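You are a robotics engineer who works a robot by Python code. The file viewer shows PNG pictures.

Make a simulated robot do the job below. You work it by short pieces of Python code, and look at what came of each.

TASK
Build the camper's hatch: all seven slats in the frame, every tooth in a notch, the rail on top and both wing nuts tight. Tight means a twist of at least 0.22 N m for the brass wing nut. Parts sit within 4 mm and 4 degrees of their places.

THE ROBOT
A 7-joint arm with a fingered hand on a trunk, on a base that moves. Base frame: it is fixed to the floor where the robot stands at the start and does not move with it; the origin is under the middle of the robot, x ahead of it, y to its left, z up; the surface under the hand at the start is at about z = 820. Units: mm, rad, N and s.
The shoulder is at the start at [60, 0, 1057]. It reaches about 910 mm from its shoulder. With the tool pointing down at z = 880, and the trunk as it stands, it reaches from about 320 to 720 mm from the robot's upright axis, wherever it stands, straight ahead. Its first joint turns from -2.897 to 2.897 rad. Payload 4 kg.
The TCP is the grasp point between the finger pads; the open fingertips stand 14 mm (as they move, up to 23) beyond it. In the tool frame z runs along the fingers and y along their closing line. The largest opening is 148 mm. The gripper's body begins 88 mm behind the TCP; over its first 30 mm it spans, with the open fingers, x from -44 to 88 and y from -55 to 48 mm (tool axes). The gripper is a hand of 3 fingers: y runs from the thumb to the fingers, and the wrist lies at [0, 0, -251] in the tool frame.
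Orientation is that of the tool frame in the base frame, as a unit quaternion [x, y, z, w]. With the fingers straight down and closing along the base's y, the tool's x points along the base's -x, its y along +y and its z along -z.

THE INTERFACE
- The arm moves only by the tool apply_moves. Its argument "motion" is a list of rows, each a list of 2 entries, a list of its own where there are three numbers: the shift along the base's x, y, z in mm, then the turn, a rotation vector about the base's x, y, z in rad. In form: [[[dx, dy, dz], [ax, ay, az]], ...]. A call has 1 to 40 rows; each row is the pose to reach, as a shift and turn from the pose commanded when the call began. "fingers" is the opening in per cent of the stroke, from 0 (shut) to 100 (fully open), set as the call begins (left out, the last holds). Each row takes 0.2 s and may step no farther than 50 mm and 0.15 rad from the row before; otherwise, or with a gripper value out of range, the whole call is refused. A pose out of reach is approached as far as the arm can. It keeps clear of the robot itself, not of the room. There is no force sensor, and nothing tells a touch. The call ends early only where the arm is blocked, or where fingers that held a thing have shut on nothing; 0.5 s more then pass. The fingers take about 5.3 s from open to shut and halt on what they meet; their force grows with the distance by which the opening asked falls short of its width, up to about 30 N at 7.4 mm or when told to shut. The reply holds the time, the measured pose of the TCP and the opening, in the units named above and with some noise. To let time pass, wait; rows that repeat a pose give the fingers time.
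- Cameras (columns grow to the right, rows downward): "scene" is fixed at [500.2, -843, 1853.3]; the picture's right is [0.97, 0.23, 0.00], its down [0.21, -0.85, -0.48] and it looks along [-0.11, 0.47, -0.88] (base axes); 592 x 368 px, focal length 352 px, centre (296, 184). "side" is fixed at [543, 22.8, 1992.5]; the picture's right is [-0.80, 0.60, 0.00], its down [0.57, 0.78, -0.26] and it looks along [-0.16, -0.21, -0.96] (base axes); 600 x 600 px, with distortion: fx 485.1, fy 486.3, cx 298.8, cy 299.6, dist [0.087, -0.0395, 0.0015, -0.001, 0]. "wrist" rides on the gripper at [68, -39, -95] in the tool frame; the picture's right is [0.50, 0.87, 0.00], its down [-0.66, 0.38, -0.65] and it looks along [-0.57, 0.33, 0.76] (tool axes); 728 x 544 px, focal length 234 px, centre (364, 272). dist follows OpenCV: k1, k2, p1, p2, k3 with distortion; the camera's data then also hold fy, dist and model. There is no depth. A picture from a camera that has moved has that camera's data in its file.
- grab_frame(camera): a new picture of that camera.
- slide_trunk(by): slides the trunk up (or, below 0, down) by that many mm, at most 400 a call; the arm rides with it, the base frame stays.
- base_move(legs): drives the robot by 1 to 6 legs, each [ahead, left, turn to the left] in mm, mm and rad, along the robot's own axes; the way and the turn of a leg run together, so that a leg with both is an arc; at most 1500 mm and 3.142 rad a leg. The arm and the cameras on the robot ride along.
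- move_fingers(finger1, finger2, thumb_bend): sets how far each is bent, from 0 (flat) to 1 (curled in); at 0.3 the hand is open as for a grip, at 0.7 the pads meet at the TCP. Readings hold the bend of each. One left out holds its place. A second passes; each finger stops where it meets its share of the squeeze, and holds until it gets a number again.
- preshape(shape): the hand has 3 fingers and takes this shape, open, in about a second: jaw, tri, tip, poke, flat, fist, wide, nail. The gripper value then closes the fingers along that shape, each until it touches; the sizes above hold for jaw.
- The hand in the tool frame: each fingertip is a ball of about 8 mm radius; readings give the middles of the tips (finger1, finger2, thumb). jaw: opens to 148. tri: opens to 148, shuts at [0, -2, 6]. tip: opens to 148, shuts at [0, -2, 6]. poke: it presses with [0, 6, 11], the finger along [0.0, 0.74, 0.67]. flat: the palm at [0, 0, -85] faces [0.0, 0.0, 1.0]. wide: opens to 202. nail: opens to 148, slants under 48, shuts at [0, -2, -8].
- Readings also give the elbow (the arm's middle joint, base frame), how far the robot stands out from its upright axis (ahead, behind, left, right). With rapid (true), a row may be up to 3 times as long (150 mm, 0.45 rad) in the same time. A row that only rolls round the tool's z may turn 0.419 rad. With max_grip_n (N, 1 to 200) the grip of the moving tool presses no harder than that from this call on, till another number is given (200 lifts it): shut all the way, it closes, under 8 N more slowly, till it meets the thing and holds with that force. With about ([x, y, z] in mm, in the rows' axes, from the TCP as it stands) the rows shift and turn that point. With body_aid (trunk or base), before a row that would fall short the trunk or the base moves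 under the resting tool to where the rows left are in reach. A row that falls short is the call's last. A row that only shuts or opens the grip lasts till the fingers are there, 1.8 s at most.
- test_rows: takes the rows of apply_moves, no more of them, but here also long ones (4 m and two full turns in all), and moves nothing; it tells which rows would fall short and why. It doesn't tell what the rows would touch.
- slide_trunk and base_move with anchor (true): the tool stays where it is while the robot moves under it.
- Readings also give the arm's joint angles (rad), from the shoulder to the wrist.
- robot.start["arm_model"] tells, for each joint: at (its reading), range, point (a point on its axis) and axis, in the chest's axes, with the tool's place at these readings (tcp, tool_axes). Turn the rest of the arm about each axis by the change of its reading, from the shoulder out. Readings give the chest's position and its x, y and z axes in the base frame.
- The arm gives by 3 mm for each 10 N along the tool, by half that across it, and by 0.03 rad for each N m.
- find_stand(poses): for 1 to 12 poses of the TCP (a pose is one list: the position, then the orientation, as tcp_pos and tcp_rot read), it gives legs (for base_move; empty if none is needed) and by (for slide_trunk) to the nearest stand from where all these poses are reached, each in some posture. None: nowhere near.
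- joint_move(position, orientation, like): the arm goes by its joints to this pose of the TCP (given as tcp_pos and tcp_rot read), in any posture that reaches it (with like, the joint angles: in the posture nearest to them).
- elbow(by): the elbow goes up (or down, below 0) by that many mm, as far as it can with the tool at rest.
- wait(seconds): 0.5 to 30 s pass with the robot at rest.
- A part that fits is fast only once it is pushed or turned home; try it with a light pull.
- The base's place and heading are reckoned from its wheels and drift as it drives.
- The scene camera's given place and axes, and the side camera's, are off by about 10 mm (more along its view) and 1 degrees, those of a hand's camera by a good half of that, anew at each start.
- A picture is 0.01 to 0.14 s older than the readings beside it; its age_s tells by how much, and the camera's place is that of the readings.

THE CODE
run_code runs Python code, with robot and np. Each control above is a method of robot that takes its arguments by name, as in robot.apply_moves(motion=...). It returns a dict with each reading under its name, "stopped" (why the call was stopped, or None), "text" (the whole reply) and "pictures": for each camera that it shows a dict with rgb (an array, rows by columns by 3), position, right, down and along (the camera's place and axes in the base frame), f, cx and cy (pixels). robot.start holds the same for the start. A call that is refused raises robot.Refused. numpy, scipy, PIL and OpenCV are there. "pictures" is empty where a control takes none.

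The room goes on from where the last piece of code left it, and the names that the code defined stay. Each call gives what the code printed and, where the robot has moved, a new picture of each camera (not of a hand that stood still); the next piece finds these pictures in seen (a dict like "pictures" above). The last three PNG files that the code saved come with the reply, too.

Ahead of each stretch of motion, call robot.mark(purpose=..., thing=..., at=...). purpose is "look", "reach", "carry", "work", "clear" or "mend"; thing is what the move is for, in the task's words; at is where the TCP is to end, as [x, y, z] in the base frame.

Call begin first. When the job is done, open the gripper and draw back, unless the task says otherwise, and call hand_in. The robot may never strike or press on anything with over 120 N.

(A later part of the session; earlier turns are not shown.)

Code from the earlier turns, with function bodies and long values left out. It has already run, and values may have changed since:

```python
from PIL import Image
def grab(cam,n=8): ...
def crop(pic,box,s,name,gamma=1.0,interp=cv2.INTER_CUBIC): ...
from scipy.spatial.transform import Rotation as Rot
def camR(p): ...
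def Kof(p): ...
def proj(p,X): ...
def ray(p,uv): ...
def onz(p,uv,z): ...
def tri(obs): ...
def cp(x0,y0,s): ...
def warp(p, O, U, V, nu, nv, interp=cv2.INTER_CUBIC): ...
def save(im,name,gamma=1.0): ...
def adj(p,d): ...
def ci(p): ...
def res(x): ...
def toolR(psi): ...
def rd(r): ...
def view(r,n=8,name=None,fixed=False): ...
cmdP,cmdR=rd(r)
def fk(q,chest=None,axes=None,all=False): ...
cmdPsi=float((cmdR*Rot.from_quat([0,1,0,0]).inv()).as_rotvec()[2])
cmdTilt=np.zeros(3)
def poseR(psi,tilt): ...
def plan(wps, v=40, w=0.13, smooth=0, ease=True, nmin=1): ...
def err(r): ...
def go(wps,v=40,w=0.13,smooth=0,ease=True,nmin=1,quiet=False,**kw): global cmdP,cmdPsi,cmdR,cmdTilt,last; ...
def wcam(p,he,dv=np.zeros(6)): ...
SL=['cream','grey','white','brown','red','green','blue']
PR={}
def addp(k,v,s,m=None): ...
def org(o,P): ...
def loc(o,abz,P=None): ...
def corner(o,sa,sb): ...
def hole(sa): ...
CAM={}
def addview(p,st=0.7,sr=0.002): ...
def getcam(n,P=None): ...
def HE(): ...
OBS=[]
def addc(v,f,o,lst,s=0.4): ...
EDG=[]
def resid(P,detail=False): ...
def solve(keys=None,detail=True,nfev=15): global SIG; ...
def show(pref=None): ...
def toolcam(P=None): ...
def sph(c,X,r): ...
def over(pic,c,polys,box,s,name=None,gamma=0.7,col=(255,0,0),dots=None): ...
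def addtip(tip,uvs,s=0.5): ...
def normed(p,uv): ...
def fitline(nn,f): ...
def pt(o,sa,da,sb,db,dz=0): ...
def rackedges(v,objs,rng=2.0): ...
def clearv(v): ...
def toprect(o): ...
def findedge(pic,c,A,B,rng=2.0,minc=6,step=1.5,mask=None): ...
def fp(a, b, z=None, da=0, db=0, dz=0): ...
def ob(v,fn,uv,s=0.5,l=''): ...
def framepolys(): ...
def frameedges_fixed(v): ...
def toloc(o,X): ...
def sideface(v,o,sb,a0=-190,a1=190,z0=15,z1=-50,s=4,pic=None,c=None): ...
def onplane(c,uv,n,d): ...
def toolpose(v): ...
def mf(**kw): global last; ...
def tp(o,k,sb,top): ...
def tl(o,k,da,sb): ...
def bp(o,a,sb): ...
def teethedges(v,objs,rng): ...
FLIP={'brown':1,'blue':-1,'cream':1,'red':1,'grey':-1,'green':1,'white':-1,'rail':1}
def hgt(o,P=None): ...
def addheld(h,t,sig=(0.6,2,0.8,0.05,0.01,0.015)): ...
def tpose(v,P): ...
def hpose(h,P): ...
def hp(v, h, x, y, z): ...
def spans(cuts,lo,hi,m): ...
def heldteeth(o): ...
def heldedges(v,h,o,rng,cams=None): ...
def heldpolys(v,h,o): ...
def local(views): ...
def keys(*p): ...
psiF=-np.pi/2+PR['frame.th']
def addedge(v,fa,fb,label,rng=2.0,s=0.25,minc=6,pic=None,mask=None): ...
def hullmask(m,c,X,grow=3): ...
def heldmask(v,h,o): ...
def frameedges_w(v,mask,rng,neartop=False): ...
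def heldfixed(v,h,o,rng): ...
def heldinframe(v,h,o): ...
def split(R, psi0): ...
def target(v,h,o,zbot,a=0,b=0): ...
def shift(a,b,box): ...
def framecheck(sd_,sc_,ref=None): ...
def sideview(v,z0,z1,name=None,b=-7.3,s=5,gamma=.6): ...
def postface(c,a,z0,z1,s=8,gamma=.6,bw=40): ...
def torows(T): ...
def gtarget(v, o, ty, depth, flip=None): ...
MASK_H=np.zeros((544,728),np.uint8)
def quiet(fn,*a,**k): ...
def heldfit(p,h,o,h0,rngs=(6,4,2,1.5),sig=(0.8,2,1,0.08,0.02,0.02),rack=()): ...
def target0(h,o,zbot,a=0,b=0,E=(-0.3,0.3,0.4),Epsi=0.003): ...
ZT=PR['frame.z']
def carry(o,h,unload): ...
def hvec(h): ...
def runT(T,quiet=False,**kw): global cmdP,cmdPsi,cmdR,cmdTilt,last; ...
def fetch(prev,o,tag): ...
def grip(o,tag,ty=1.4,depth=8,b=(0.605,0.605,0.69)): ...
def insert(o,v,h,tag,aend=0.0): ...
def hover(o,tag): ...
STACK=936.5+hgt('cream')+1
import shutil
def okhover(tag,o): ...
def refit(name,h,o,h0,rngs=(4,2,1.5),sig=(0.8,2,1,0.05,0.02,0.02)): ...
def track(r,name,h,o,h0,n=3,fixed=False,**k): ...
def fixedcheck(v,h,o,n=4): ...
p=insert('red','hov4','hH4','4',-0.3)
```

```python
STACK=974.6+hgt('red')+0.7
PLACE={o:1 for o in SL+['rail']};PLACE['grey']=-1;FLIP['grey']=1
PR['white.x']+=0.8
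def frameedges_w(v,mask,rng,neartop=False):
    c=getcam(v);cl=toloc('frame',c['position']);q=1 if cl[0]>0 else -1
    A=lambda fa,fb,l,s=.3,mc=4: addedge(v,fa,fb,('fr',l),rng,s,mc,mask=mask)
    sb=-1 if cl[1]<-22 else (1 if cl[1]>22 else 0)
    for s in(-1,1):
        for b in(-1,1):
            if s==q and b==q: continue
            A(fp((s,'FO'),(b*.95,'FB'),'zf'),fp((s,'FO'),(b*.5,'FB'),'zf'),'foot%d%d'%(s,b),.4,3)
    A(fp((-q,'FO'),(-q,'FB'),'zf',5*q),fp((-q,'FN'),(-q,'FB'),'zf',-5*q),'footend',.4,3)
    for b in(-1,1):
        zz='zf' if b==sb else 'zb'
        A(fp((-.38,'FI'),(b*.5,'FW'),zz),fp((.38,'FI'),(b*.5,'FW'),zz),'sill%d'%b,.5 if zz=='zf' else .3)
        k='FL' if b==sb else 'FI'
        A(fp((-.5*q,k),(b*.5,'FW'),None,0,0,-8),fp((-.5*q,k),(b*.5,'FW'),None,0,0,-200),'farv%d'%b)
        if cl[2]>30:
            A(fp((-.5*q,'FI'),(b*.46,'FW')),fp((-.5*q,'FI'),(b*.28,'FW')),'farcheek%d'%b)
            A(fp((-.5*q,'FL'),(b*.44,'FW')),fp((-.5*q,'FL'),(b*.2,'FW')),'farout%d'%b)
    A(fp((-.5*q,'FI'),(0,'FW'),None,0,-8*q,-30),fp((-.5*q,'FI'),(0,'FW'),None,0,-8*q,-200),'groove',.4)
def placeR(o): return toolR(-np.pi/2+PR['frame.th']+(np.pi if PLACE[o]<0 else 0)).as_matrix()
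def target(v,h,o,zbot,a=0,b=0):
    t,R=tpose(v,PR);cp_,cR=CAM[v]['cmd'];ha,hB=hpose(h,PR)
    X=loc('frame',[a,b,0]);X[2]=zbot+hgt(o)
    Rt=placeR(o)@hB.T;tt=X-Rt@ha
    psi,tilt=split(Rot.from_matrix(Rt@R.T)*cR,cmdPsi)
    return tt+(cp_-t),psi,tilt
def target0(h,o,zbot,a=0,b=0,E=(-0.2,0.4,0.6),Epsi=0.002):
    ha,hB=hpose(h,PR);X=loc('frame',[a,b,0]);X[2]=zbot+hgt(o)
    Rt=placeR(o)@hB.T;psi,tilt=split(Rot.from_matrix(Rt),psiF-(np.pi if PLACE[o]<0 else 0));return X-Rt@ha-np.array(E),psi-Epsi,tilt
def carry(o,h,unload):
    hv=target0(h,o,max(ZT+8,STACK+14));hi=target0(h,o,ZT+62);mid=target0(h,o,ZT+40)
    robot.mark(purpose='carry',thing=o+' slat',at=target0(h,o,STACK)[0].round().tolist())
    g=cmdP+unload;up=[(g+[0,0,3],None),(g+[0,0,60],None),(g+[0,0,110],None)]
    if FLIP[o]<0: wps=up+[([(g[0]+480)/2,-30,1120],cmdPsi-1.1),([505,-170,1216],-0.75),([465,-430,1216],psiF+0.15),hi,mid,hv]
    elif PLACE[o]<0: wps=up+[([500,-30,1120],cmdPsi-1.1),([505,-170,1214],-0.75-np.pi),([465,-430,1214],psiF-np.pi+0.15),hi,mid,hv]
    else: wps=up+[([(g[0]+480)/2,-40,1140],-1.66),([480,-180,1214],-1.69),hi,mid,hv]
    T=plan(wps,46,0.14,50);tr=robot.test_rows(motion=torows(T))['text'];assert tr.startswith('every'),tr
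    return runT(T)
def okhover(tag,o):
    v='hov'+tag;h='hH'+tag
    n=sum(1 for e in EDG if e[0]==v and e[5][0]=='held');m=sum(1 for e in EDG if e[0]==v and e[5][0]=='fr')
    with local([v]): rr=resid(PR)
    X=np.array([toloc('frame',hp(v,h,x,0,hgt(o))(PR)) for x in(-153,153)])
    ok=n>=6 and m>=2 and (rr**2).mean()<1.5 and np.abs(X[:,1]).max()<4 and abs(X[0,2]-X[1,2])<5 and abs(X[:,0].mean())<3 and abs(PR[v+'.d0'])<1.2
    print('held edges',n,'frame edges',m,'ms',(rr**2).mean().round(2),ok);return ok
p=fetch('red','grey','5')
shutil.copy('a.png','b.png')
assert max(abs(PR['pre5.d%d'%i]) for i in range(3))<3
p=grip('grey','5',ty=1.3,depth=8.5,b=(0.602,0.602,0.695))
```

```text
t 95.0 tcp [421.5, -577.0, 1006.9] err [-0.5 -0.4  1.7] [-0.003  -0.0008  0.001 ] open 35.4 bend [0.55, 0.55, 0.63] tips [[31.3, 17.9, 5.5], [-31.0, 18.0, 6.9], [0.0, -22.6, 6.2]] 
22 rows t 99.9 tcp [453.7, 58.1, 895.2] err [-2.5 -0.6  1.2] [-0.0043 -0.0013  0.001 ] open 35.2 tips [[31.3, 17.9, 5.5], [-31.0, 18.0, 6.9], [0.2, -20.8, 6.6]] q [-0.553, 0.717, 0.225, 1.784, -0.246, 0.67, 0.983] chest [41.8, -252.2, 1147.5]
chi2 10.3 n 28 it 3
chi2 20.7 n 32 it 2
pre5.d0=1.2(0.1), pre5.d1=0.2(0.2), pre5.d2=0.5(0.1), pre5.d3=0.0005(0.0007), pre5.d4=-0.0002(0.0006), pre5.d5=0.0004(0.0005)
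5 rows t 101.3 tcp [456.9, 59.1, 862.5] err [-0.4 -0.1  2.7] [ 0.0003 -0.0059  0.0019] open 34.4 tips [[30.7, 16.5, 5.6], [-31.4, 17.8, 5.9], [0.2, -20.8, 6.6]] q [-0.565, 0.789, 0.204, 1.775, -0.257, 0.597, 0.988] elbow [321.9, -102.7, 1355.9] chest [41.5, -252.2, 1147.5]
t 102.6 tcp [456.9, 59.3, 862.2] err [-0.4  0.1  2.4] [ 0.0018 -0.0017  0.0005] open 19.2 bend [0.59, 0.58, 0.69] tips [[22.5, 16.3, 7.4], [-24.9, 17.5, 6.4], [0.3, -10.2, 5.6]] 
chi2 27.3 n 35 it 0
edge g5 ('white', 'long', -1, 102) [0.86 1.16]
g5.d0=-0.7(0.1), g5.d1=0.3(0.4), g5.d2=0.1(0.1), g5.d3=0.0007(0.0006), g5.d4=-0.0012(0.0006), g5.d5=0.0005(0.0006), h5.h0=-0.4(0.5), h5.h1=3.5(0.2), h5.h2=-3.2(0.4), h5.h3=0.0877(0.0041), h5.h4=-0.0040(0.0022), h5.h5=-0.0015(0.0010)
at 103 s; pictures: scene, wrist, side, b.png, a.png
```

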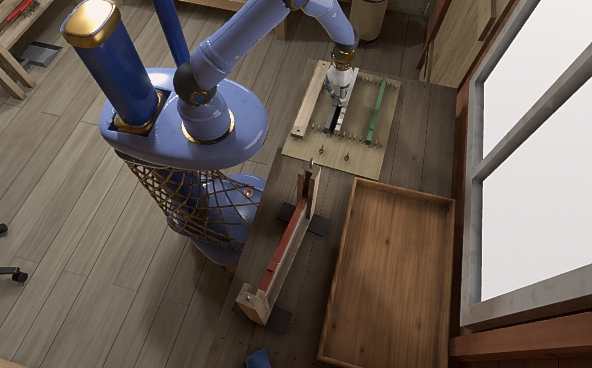

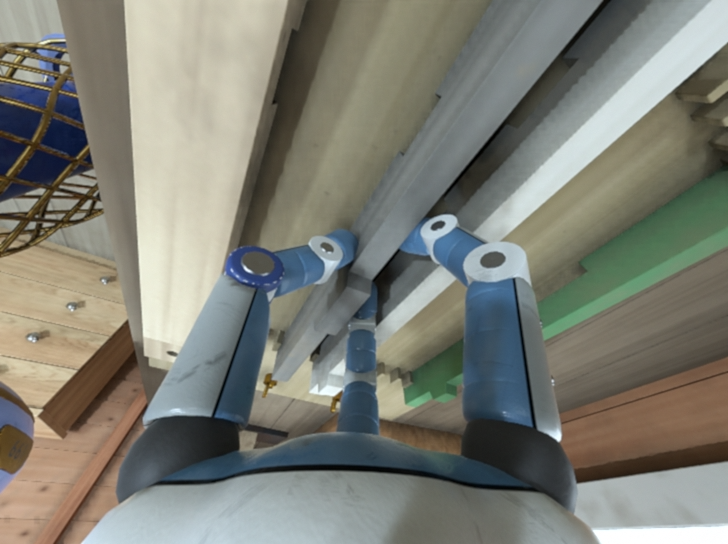

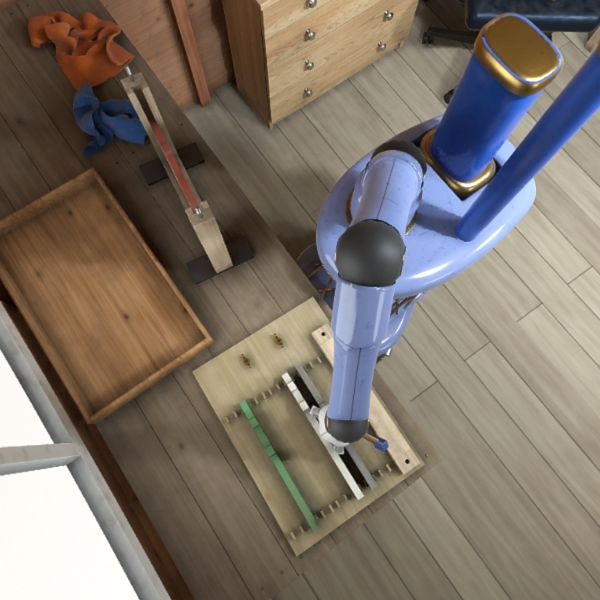

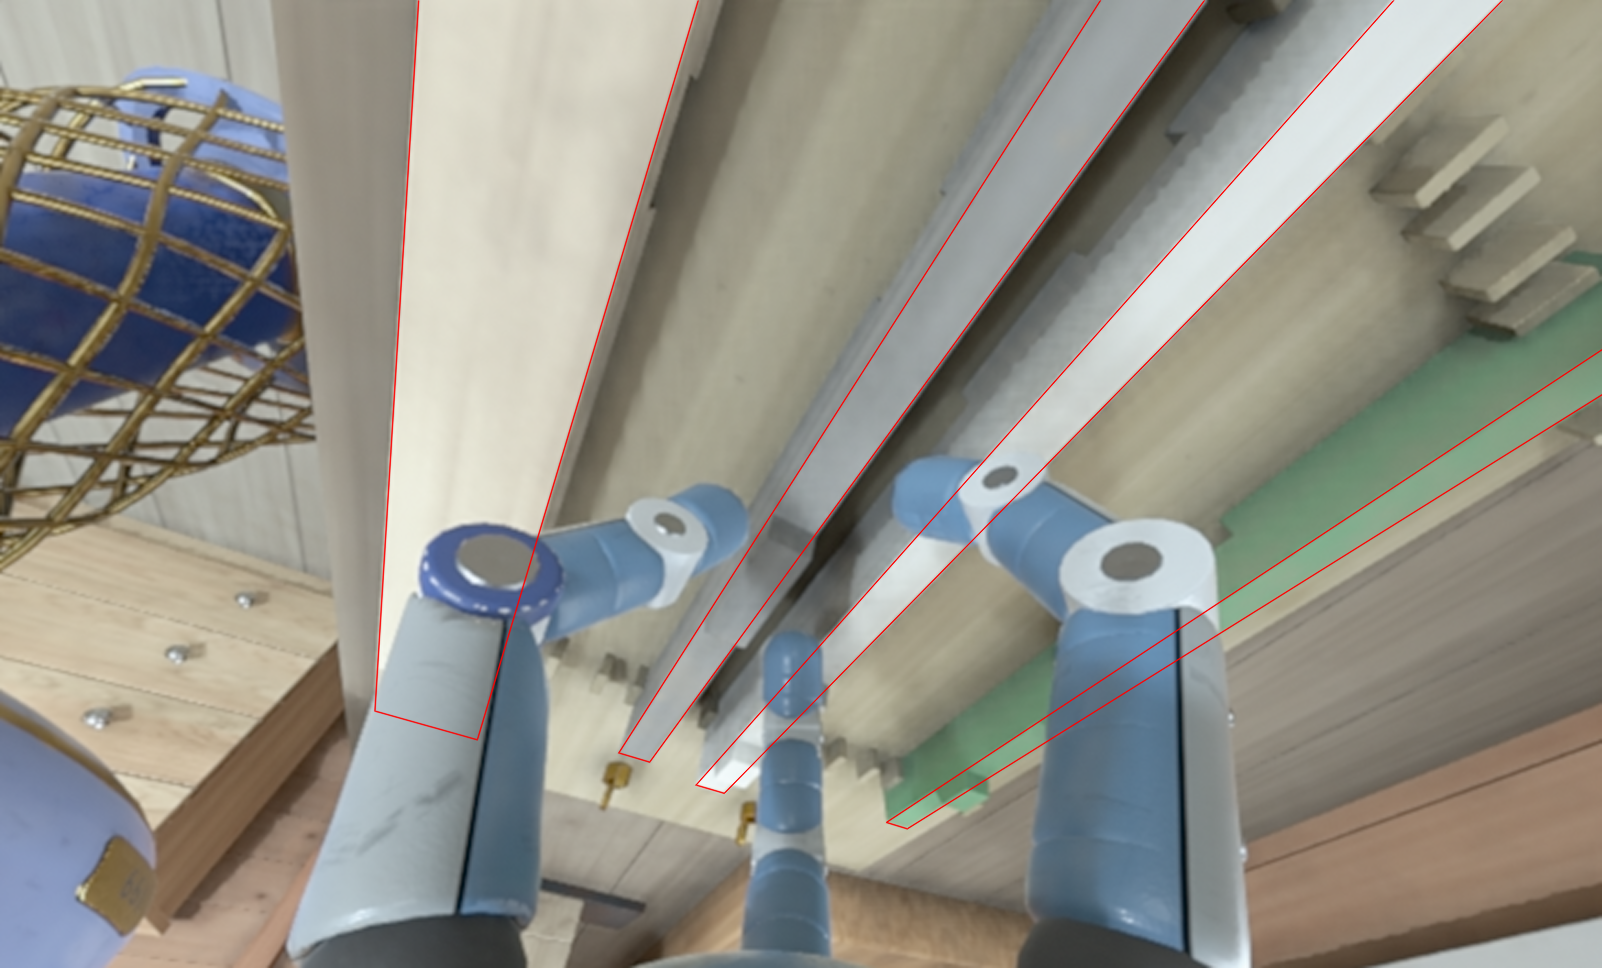

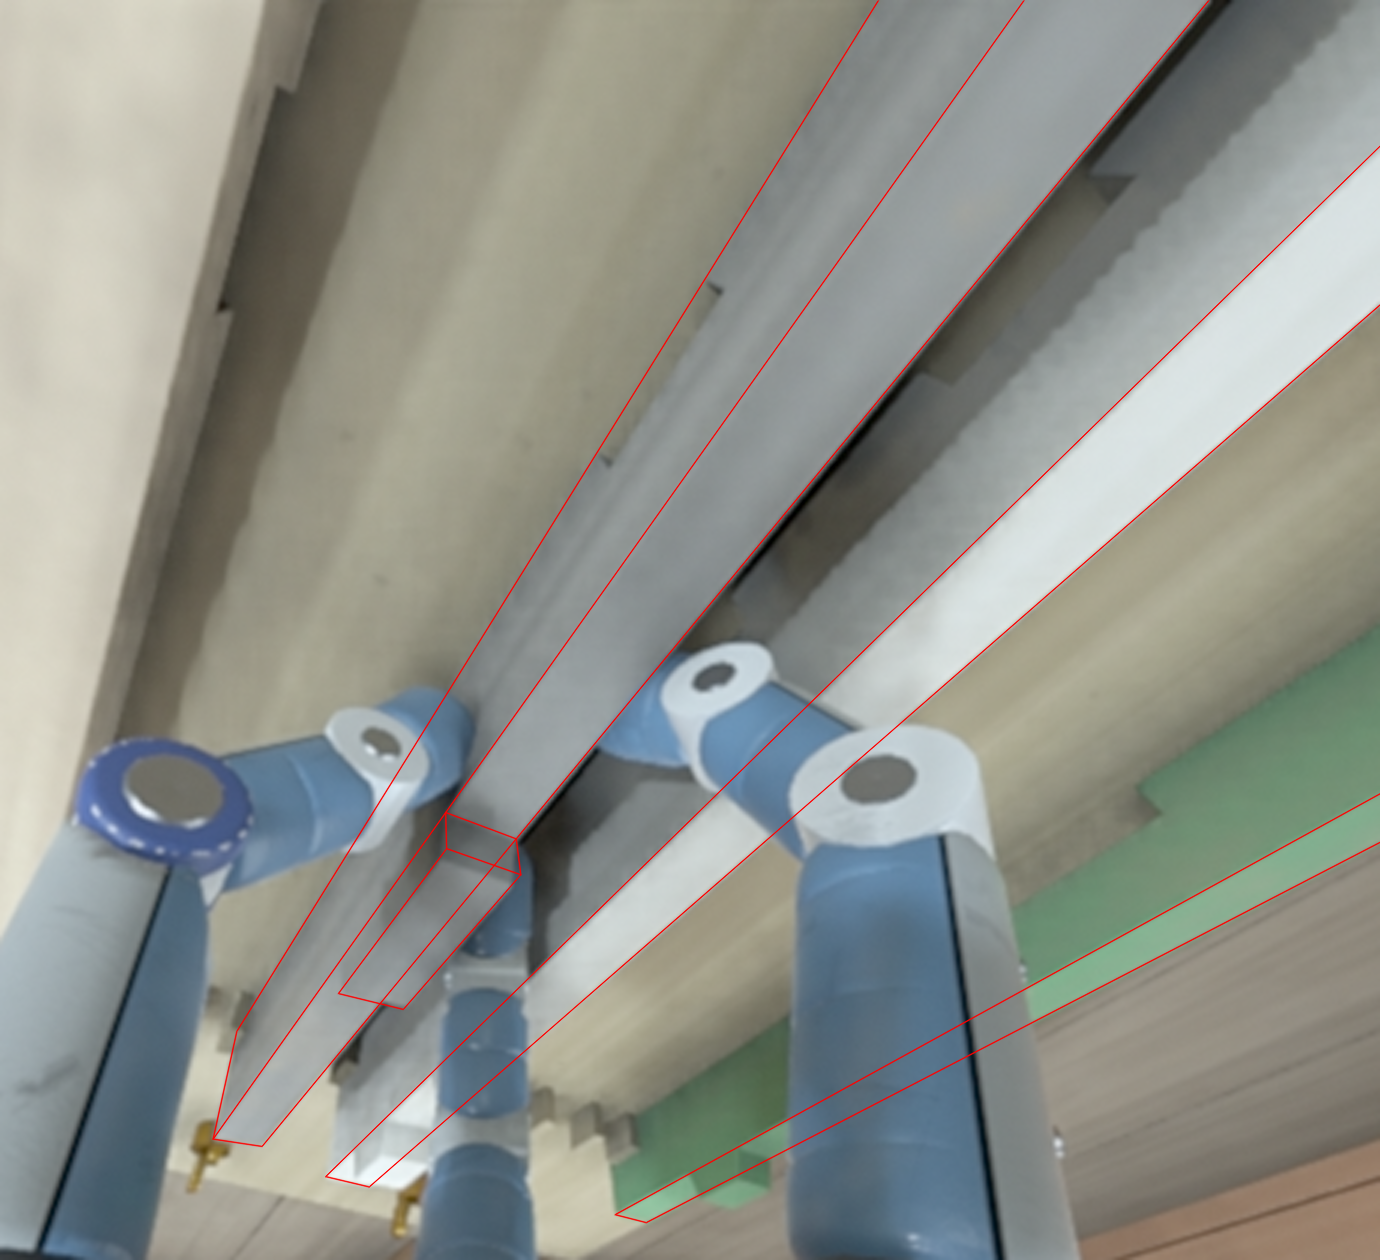

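```python
p=hover('grey','5');okhover('5','grey')
p['SD']=grab('side',4);p['SC']=grab('scene',4)
pl=heldpolys('hov5','hH5','grey')
Image.fromarray(np.hstack([over(p['SD'],getcam('side'),pl,(150,140,230,240),10),over(p['SC'],getcam('scene'),pl,(225,220,305,320),10)])).save('a.png')
```

```text
30 rows t 109.0 tcp [425.4, -577.7, 1156.9] err [-0.1 -1.7  1.6] [ 0.0038 -0.0046  0.0028] open 19.2 tips [[24.2, 13.7, 6.3], [-23.7, 17.9, 7.1], [-0.4, -10.6, 5.6]] q [0.291, 0.422, -0.653, 1.452, 0.195, 1.414, 2.36] chest [42.0, -252.4, 1147.6]
chi2 2.9 n 10 it 1
hov5.d0=-0.1(0.4), hov5.d1=0.6(0.6), hov5.d2=-0.6(0.7), hov5.d3=-0.0010(0.0015), hov5.d4=0.0017(0.0013), hov5.d5=-0.0005(0.0016), hH5.h0=0.1(0.6), hH5.h1=4.0(1.0), hH5.h2=-2.7(0.7), hH5.h3=0.0910(0.0459), hH5.h4=-0.0057(0.0180), hH5.h5=-0.0020(0.0096)
  end -153 top [150.9  -0.4  44. ] bottom [151.1  -0.2   8.7]
  end 153 top [-155.    -0.2   42.5] bottom [-154.9    0.     7.3]
held edges 3 frame edges 4 ms 0.09 False
at 109 s; pictures: scene, wrist, side, b.png, a.png
```

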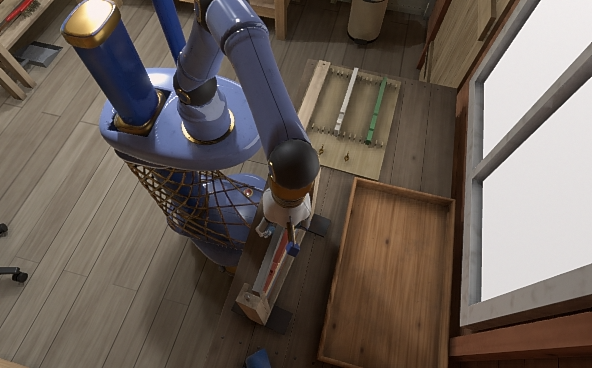

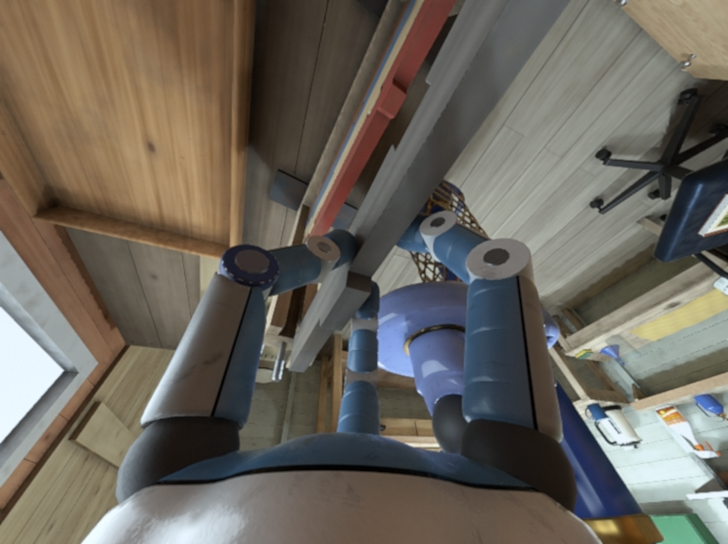

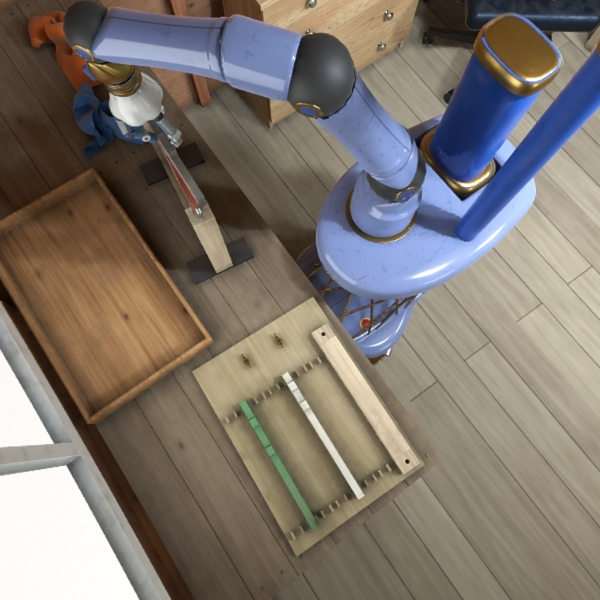

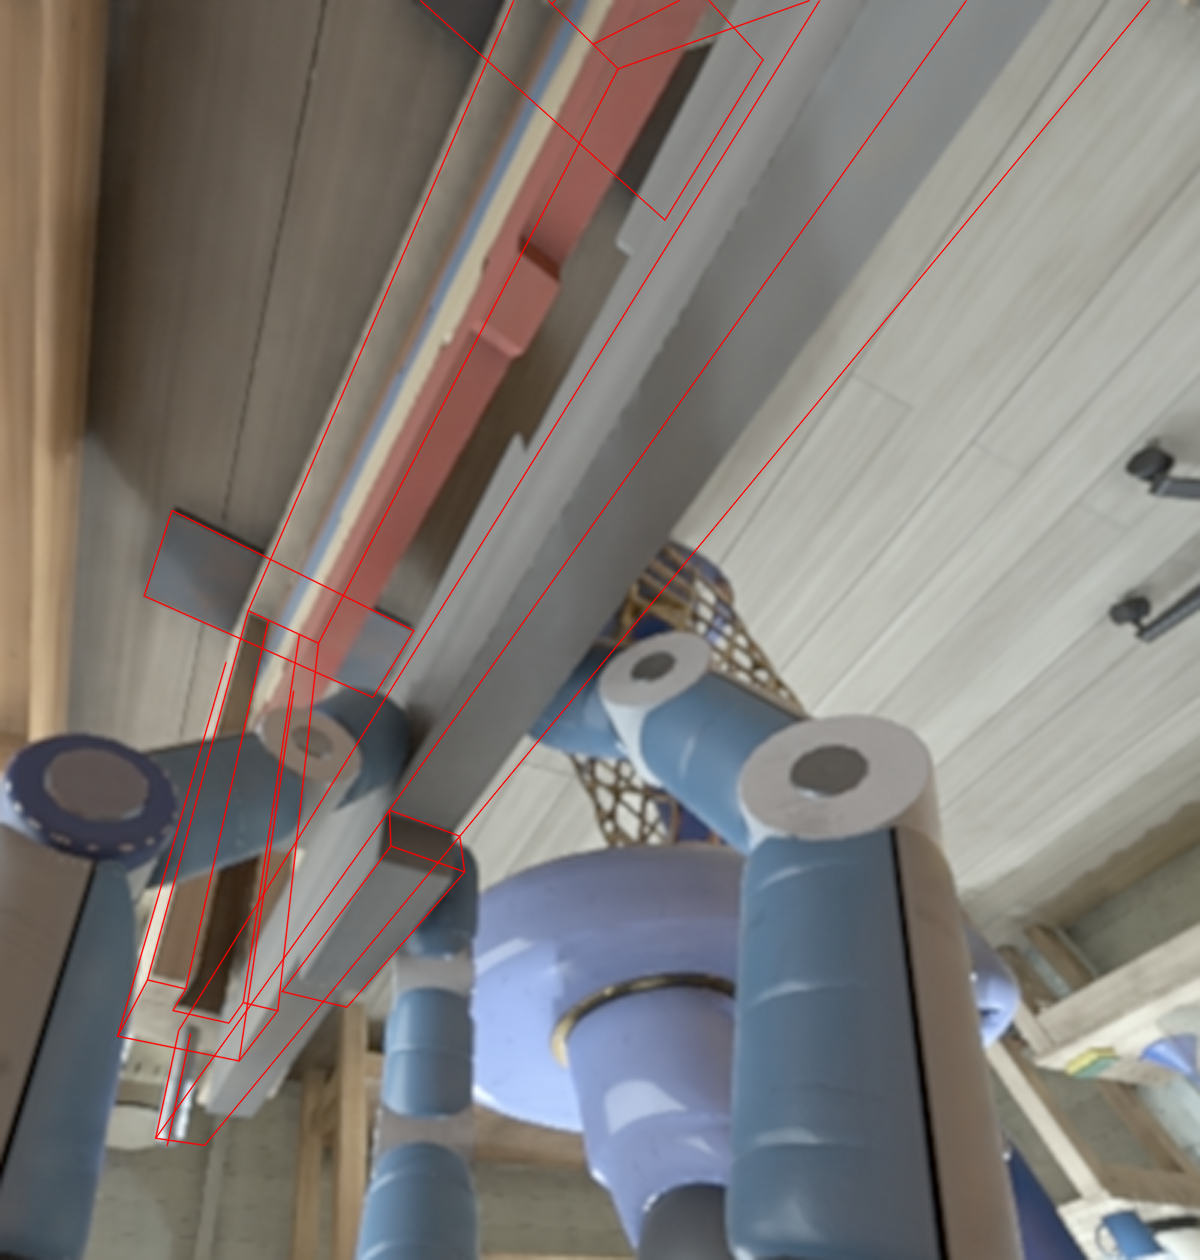

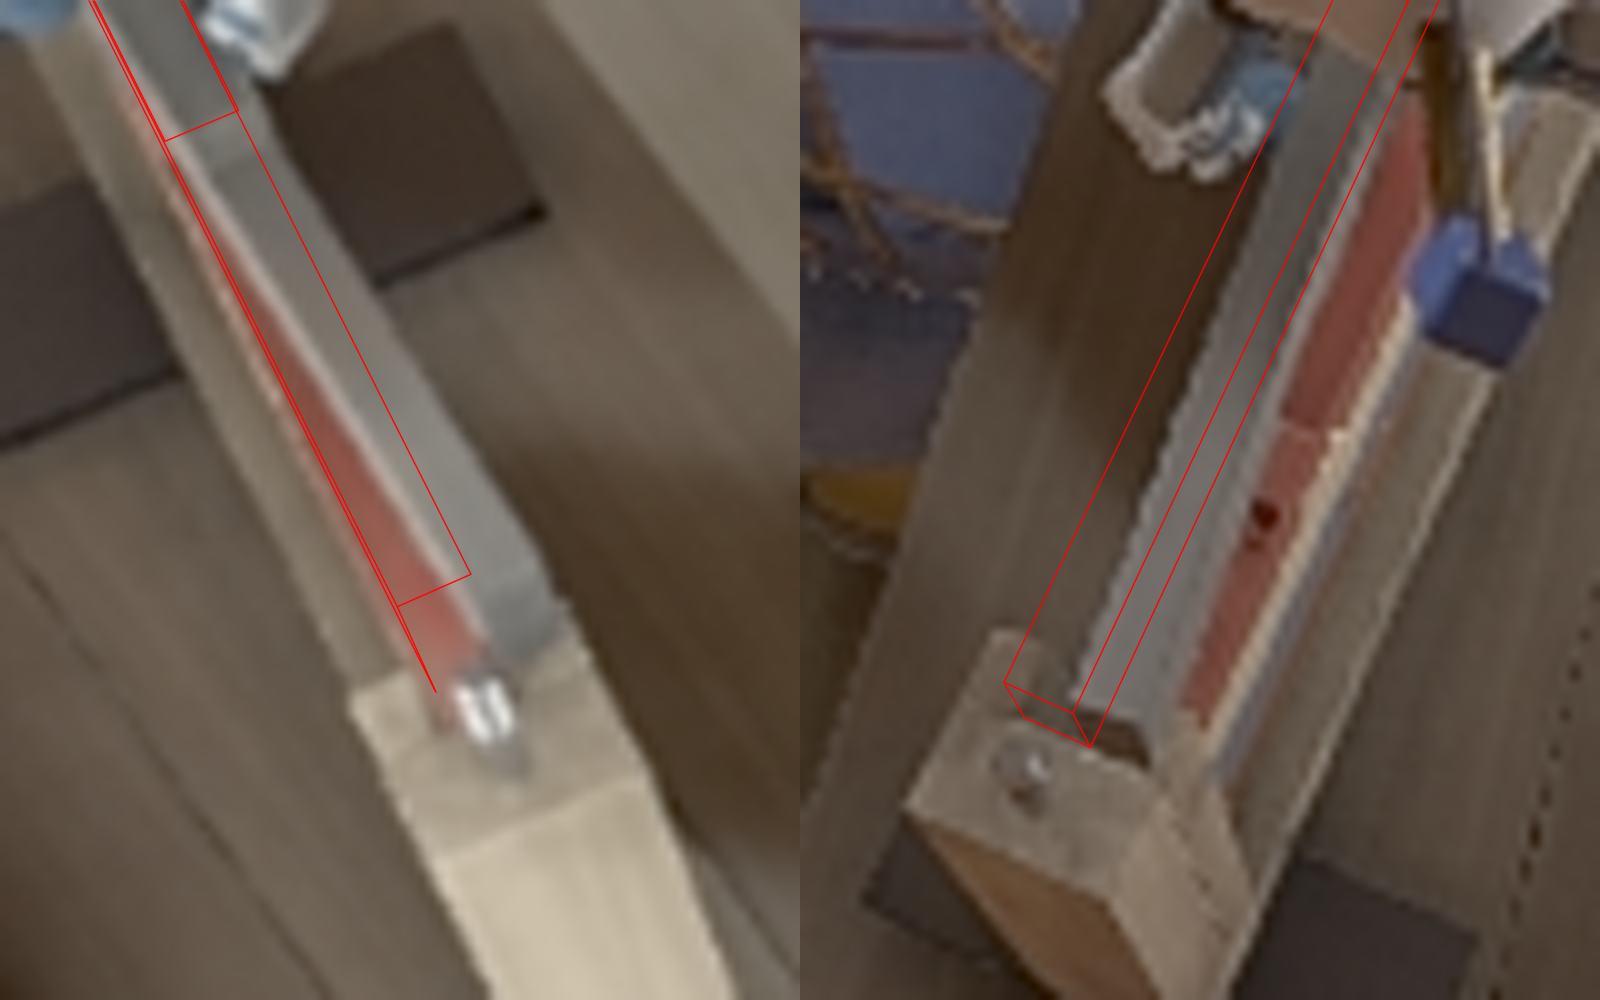

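```python
def clickfit(v,h,o,h0,pts_,lines):
    addheld(h,h0,(1,2,1.5,0.1,0.1,0.15));clearv(v);n0=len(OBS)
    for X,uv in pts_: ob(v,hp(v,h,*X),uv,1,'clk')
    for A,B,uvs in lines: EDG.append((v,hp(v,h,*A),hp(v,h,*B),normed(CAM[v],uvs),1,('held','clk')))
    with local([v]):
        for s in(20,4,1):
            O2=OBS[:];E2=EDG[:];OBS[:]=[(a,b,c,d*s,e) for a,b,c,d,e in O2];EDG[:]=[(a,b,c,d,e*s,g) for a,b,c,d,e,g in E2]
            quiet(solve,keys(h+'.'));OBS[:]=O2;EDG[:]=E2
    del OBS[n0:];show(h+'.')
f=cp(220,0,3);T_=PR['T']/2;H_=hgt('grey')
clickfit('hov5','hH5','grey',[0,3,-3,0.09,0.03,-0.09],[((-153,-T_,0),f(206,1108)),((-153,T_,0),f(253,1116)),((-5.3,T_,0),f(459,836))],[((0,T_,0),(100,T_,0),[f(1050,0),f(680,527)]),((0,-T_,H_),(100,-T_,H_),[f(517,437),f(617,243)])])
p=refit('hov5','hH5','grey','hH5');okhover('5','grey')
pl=heldpolys('hov5','hH5','grey')
over(p,getcam('hov5'),pl,(220,0,620,420),3,'b.png')
Image.fromarray(np.hstack([over(p['SD'],getcam('side'),pl,(150,140,230,240),10),over(p['SC'],getcam('scene'),pl,(225,220,305,320),10)])).save('a.png')
framecheck(p['SD'],p['SC'])
```

```text
hH5.h0=-0.1(0.8), hH5.h1=2.5(0.6), hH5.h2=-3.2(1.0), hH5.h3=0.0601(0.0162), hH5.h4=0.0719(0.0070), hH5.h5=-0.0980(0.0037)
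chi2 6.4 n 22 it 1
hov5.d0=-0.1(0.4), hov5.d1=0.6(0.6), hov5.d2=-0.6(0.7), hov5.d3=-0.0010(0.0015), hov5.d4=0.0017(0.0013), hov5.d5=-0.0005(0.0016), hH5.h0=-0.6(0.5), hH5.h1=3.0(0.2), hH5.h2=-1.9(0.4), hH5.h3=0.0874(0.0039), hH5.h4=0.0603(0.0024), hH5.h5=-0.0918(0.0010)
  end -153 top [150.7 -13.6  33.6] bottom [148.7 -13.4  -1.5]
  end 153 top [-153.4   14.8   51.2] bottom [-155.4   15.    16. ]
held edges 9 frame edges 4 ms 0.11 False
side nearfoot (array([-0.03, -0.  ]), 1.0) scene farpost (array([0.09, 0.07]), 0.93) scene nearfoot (array([0.04, 0.04]), 0.91)
at 109 s; pictures: b.png, a.png
```

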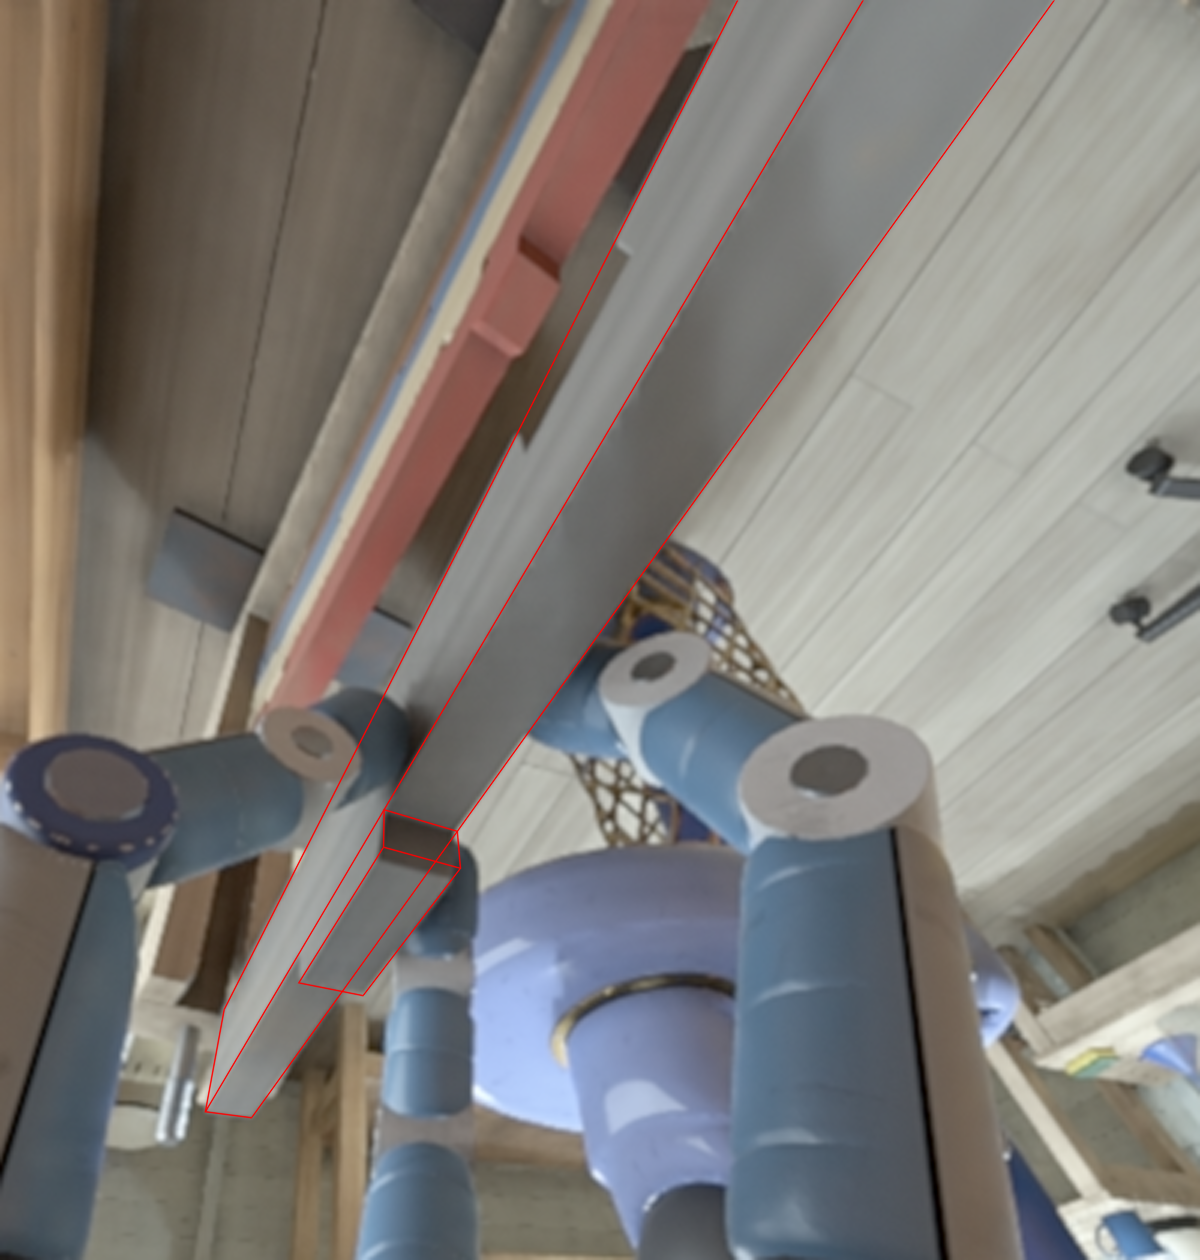

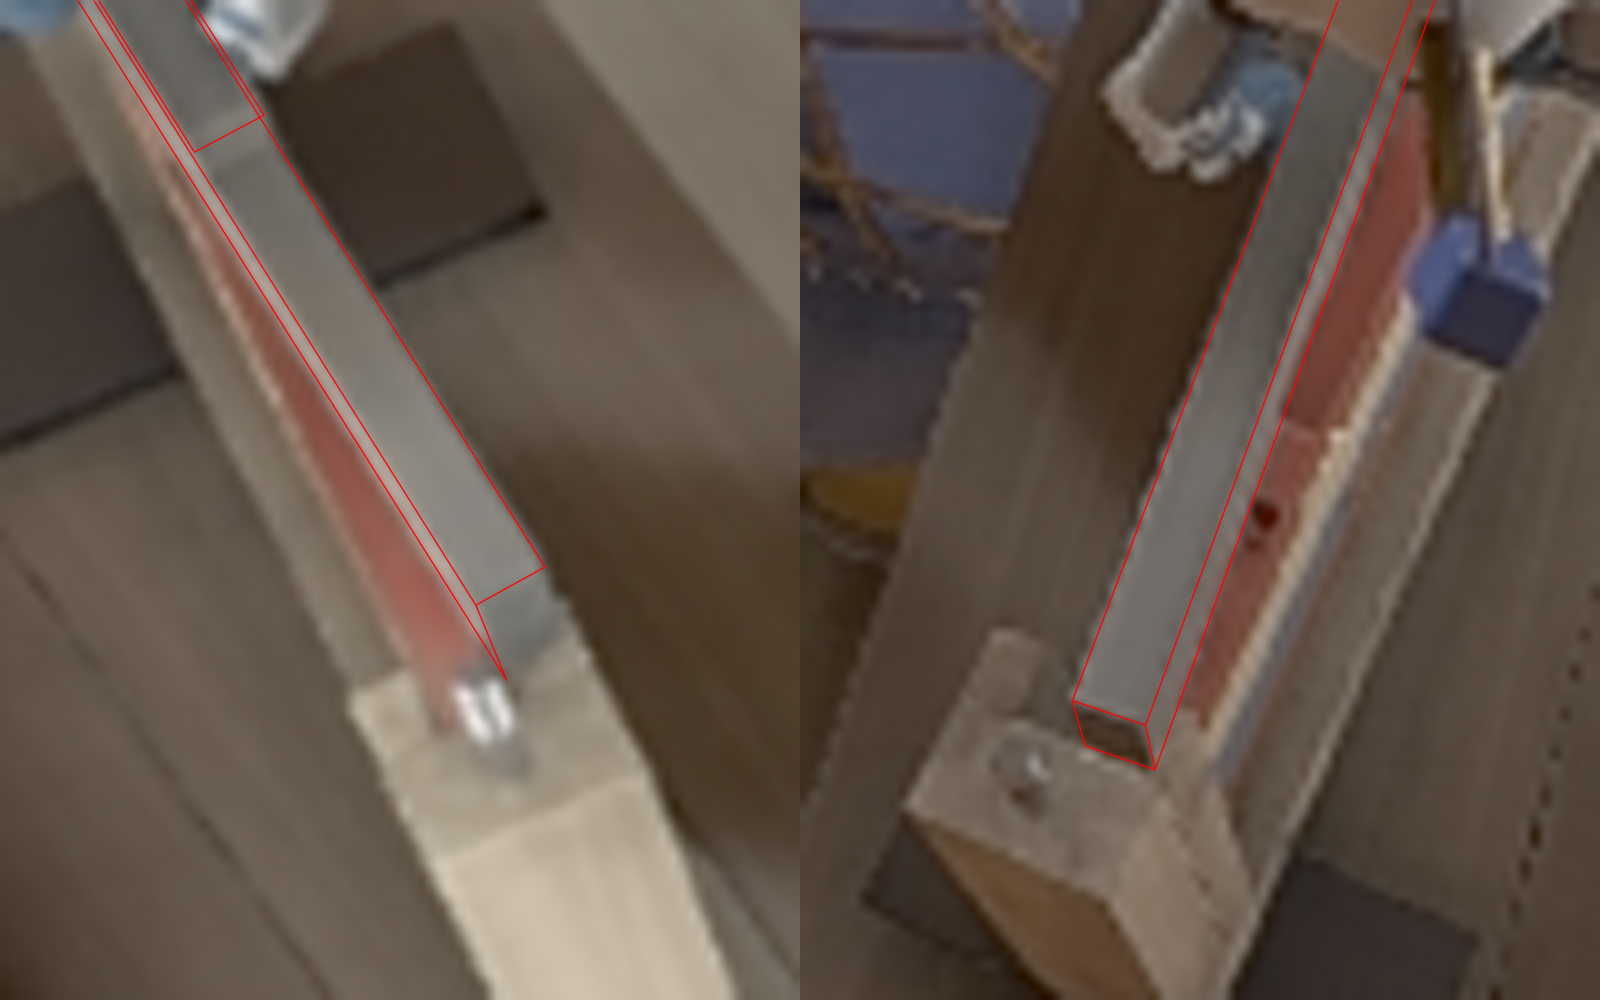

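```python
robot.mark(purpose='mend',thing='grey slat (line it up again)',at=target('hov5','hH5','grey',ZT+10)[0].round().tolist())
a=target('hov5','hH5','grey',ZT+10);print(a,cmdP,cmdPsi,cmdTilt)
r=go([(a[0]+[0,0,2],cmdPsi,a[2]),a],v=6,w=0.035)
p=track(r,'hov5b','hH5b','grey','hH5',n=4,fixed=True,rngs=(7,4,2,1.5));okhover('5b','grey')
pl=heldpolys('hov5b','hH5b','grey')
over(p,getcam('hov5b'),pl+framepolys(),(220,0,620,420),3,'b.png')
Image.fromarray(np.hstack([over(p['SD'],getcam('side'),pl,(150,140,230,240),10),over(p['SC'],getcam('scene'),pl,(225,220,305,320),10)])).save('a.png')
```

```text
(array([ 425.01448161, -574.65135514, 1158.03062291]), np.float64(-4.970485158801198), array([ 0.07492451,  0.07593228, -0.        ])) [ 425.48286536 -575.97559202 1155.27614139] -4.879767263325667 [ 0.01040009  0.08712905 -0.        ]
7 rows t 110.7 tcp [424.1, -576.2, 1157.9] err [-0.9 -1.5 -0.1] [0.0014 0.0053 0.0041] open 19.1 tips [[24.2, 13.7, 6.3], [-23.7, 17.9, 7.1], [-0.4, -10.6, 5.6]] q [0.323, 0.452, -0.658, 1.41, 0.251, 1.48, 2.412] elbow [256.2, -325.1, 1437.7] chest [42.1, -252.4, 1147.5]
chi2 10.8 n 26 it 1
hov5b.d0=0.7(0.4), hov5b.d1=0.7(0.6), hov5b.d2=1.3(0.4), hov5b.d3=-0.0012(0.0014), hov5b.d4=-0.0010(0.0013), hov5b.d5=-0.0002(0.0015), hH5b.h0=-1.0(0.5), hH5b.h1=3.1(0.2), hH5b.h2=-1.7(0.4), hH5b.h3=0.0863(0.0039), hH5b.h4=0.0861(0.0023), hH5b.h5=-0.0906(0.0010)
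  end -153 top [153.7  -0.4  40.6] bottom [152.6  -0.7   5.4]
  end 153 top [-152.2    0.3   49.6] bottom [-153.2   -0.1   14.3]
held edges 9 frame edges 7 ms 0.24 False
at 111 s; pictures: scene, wrist, side, b.png, a.png
```

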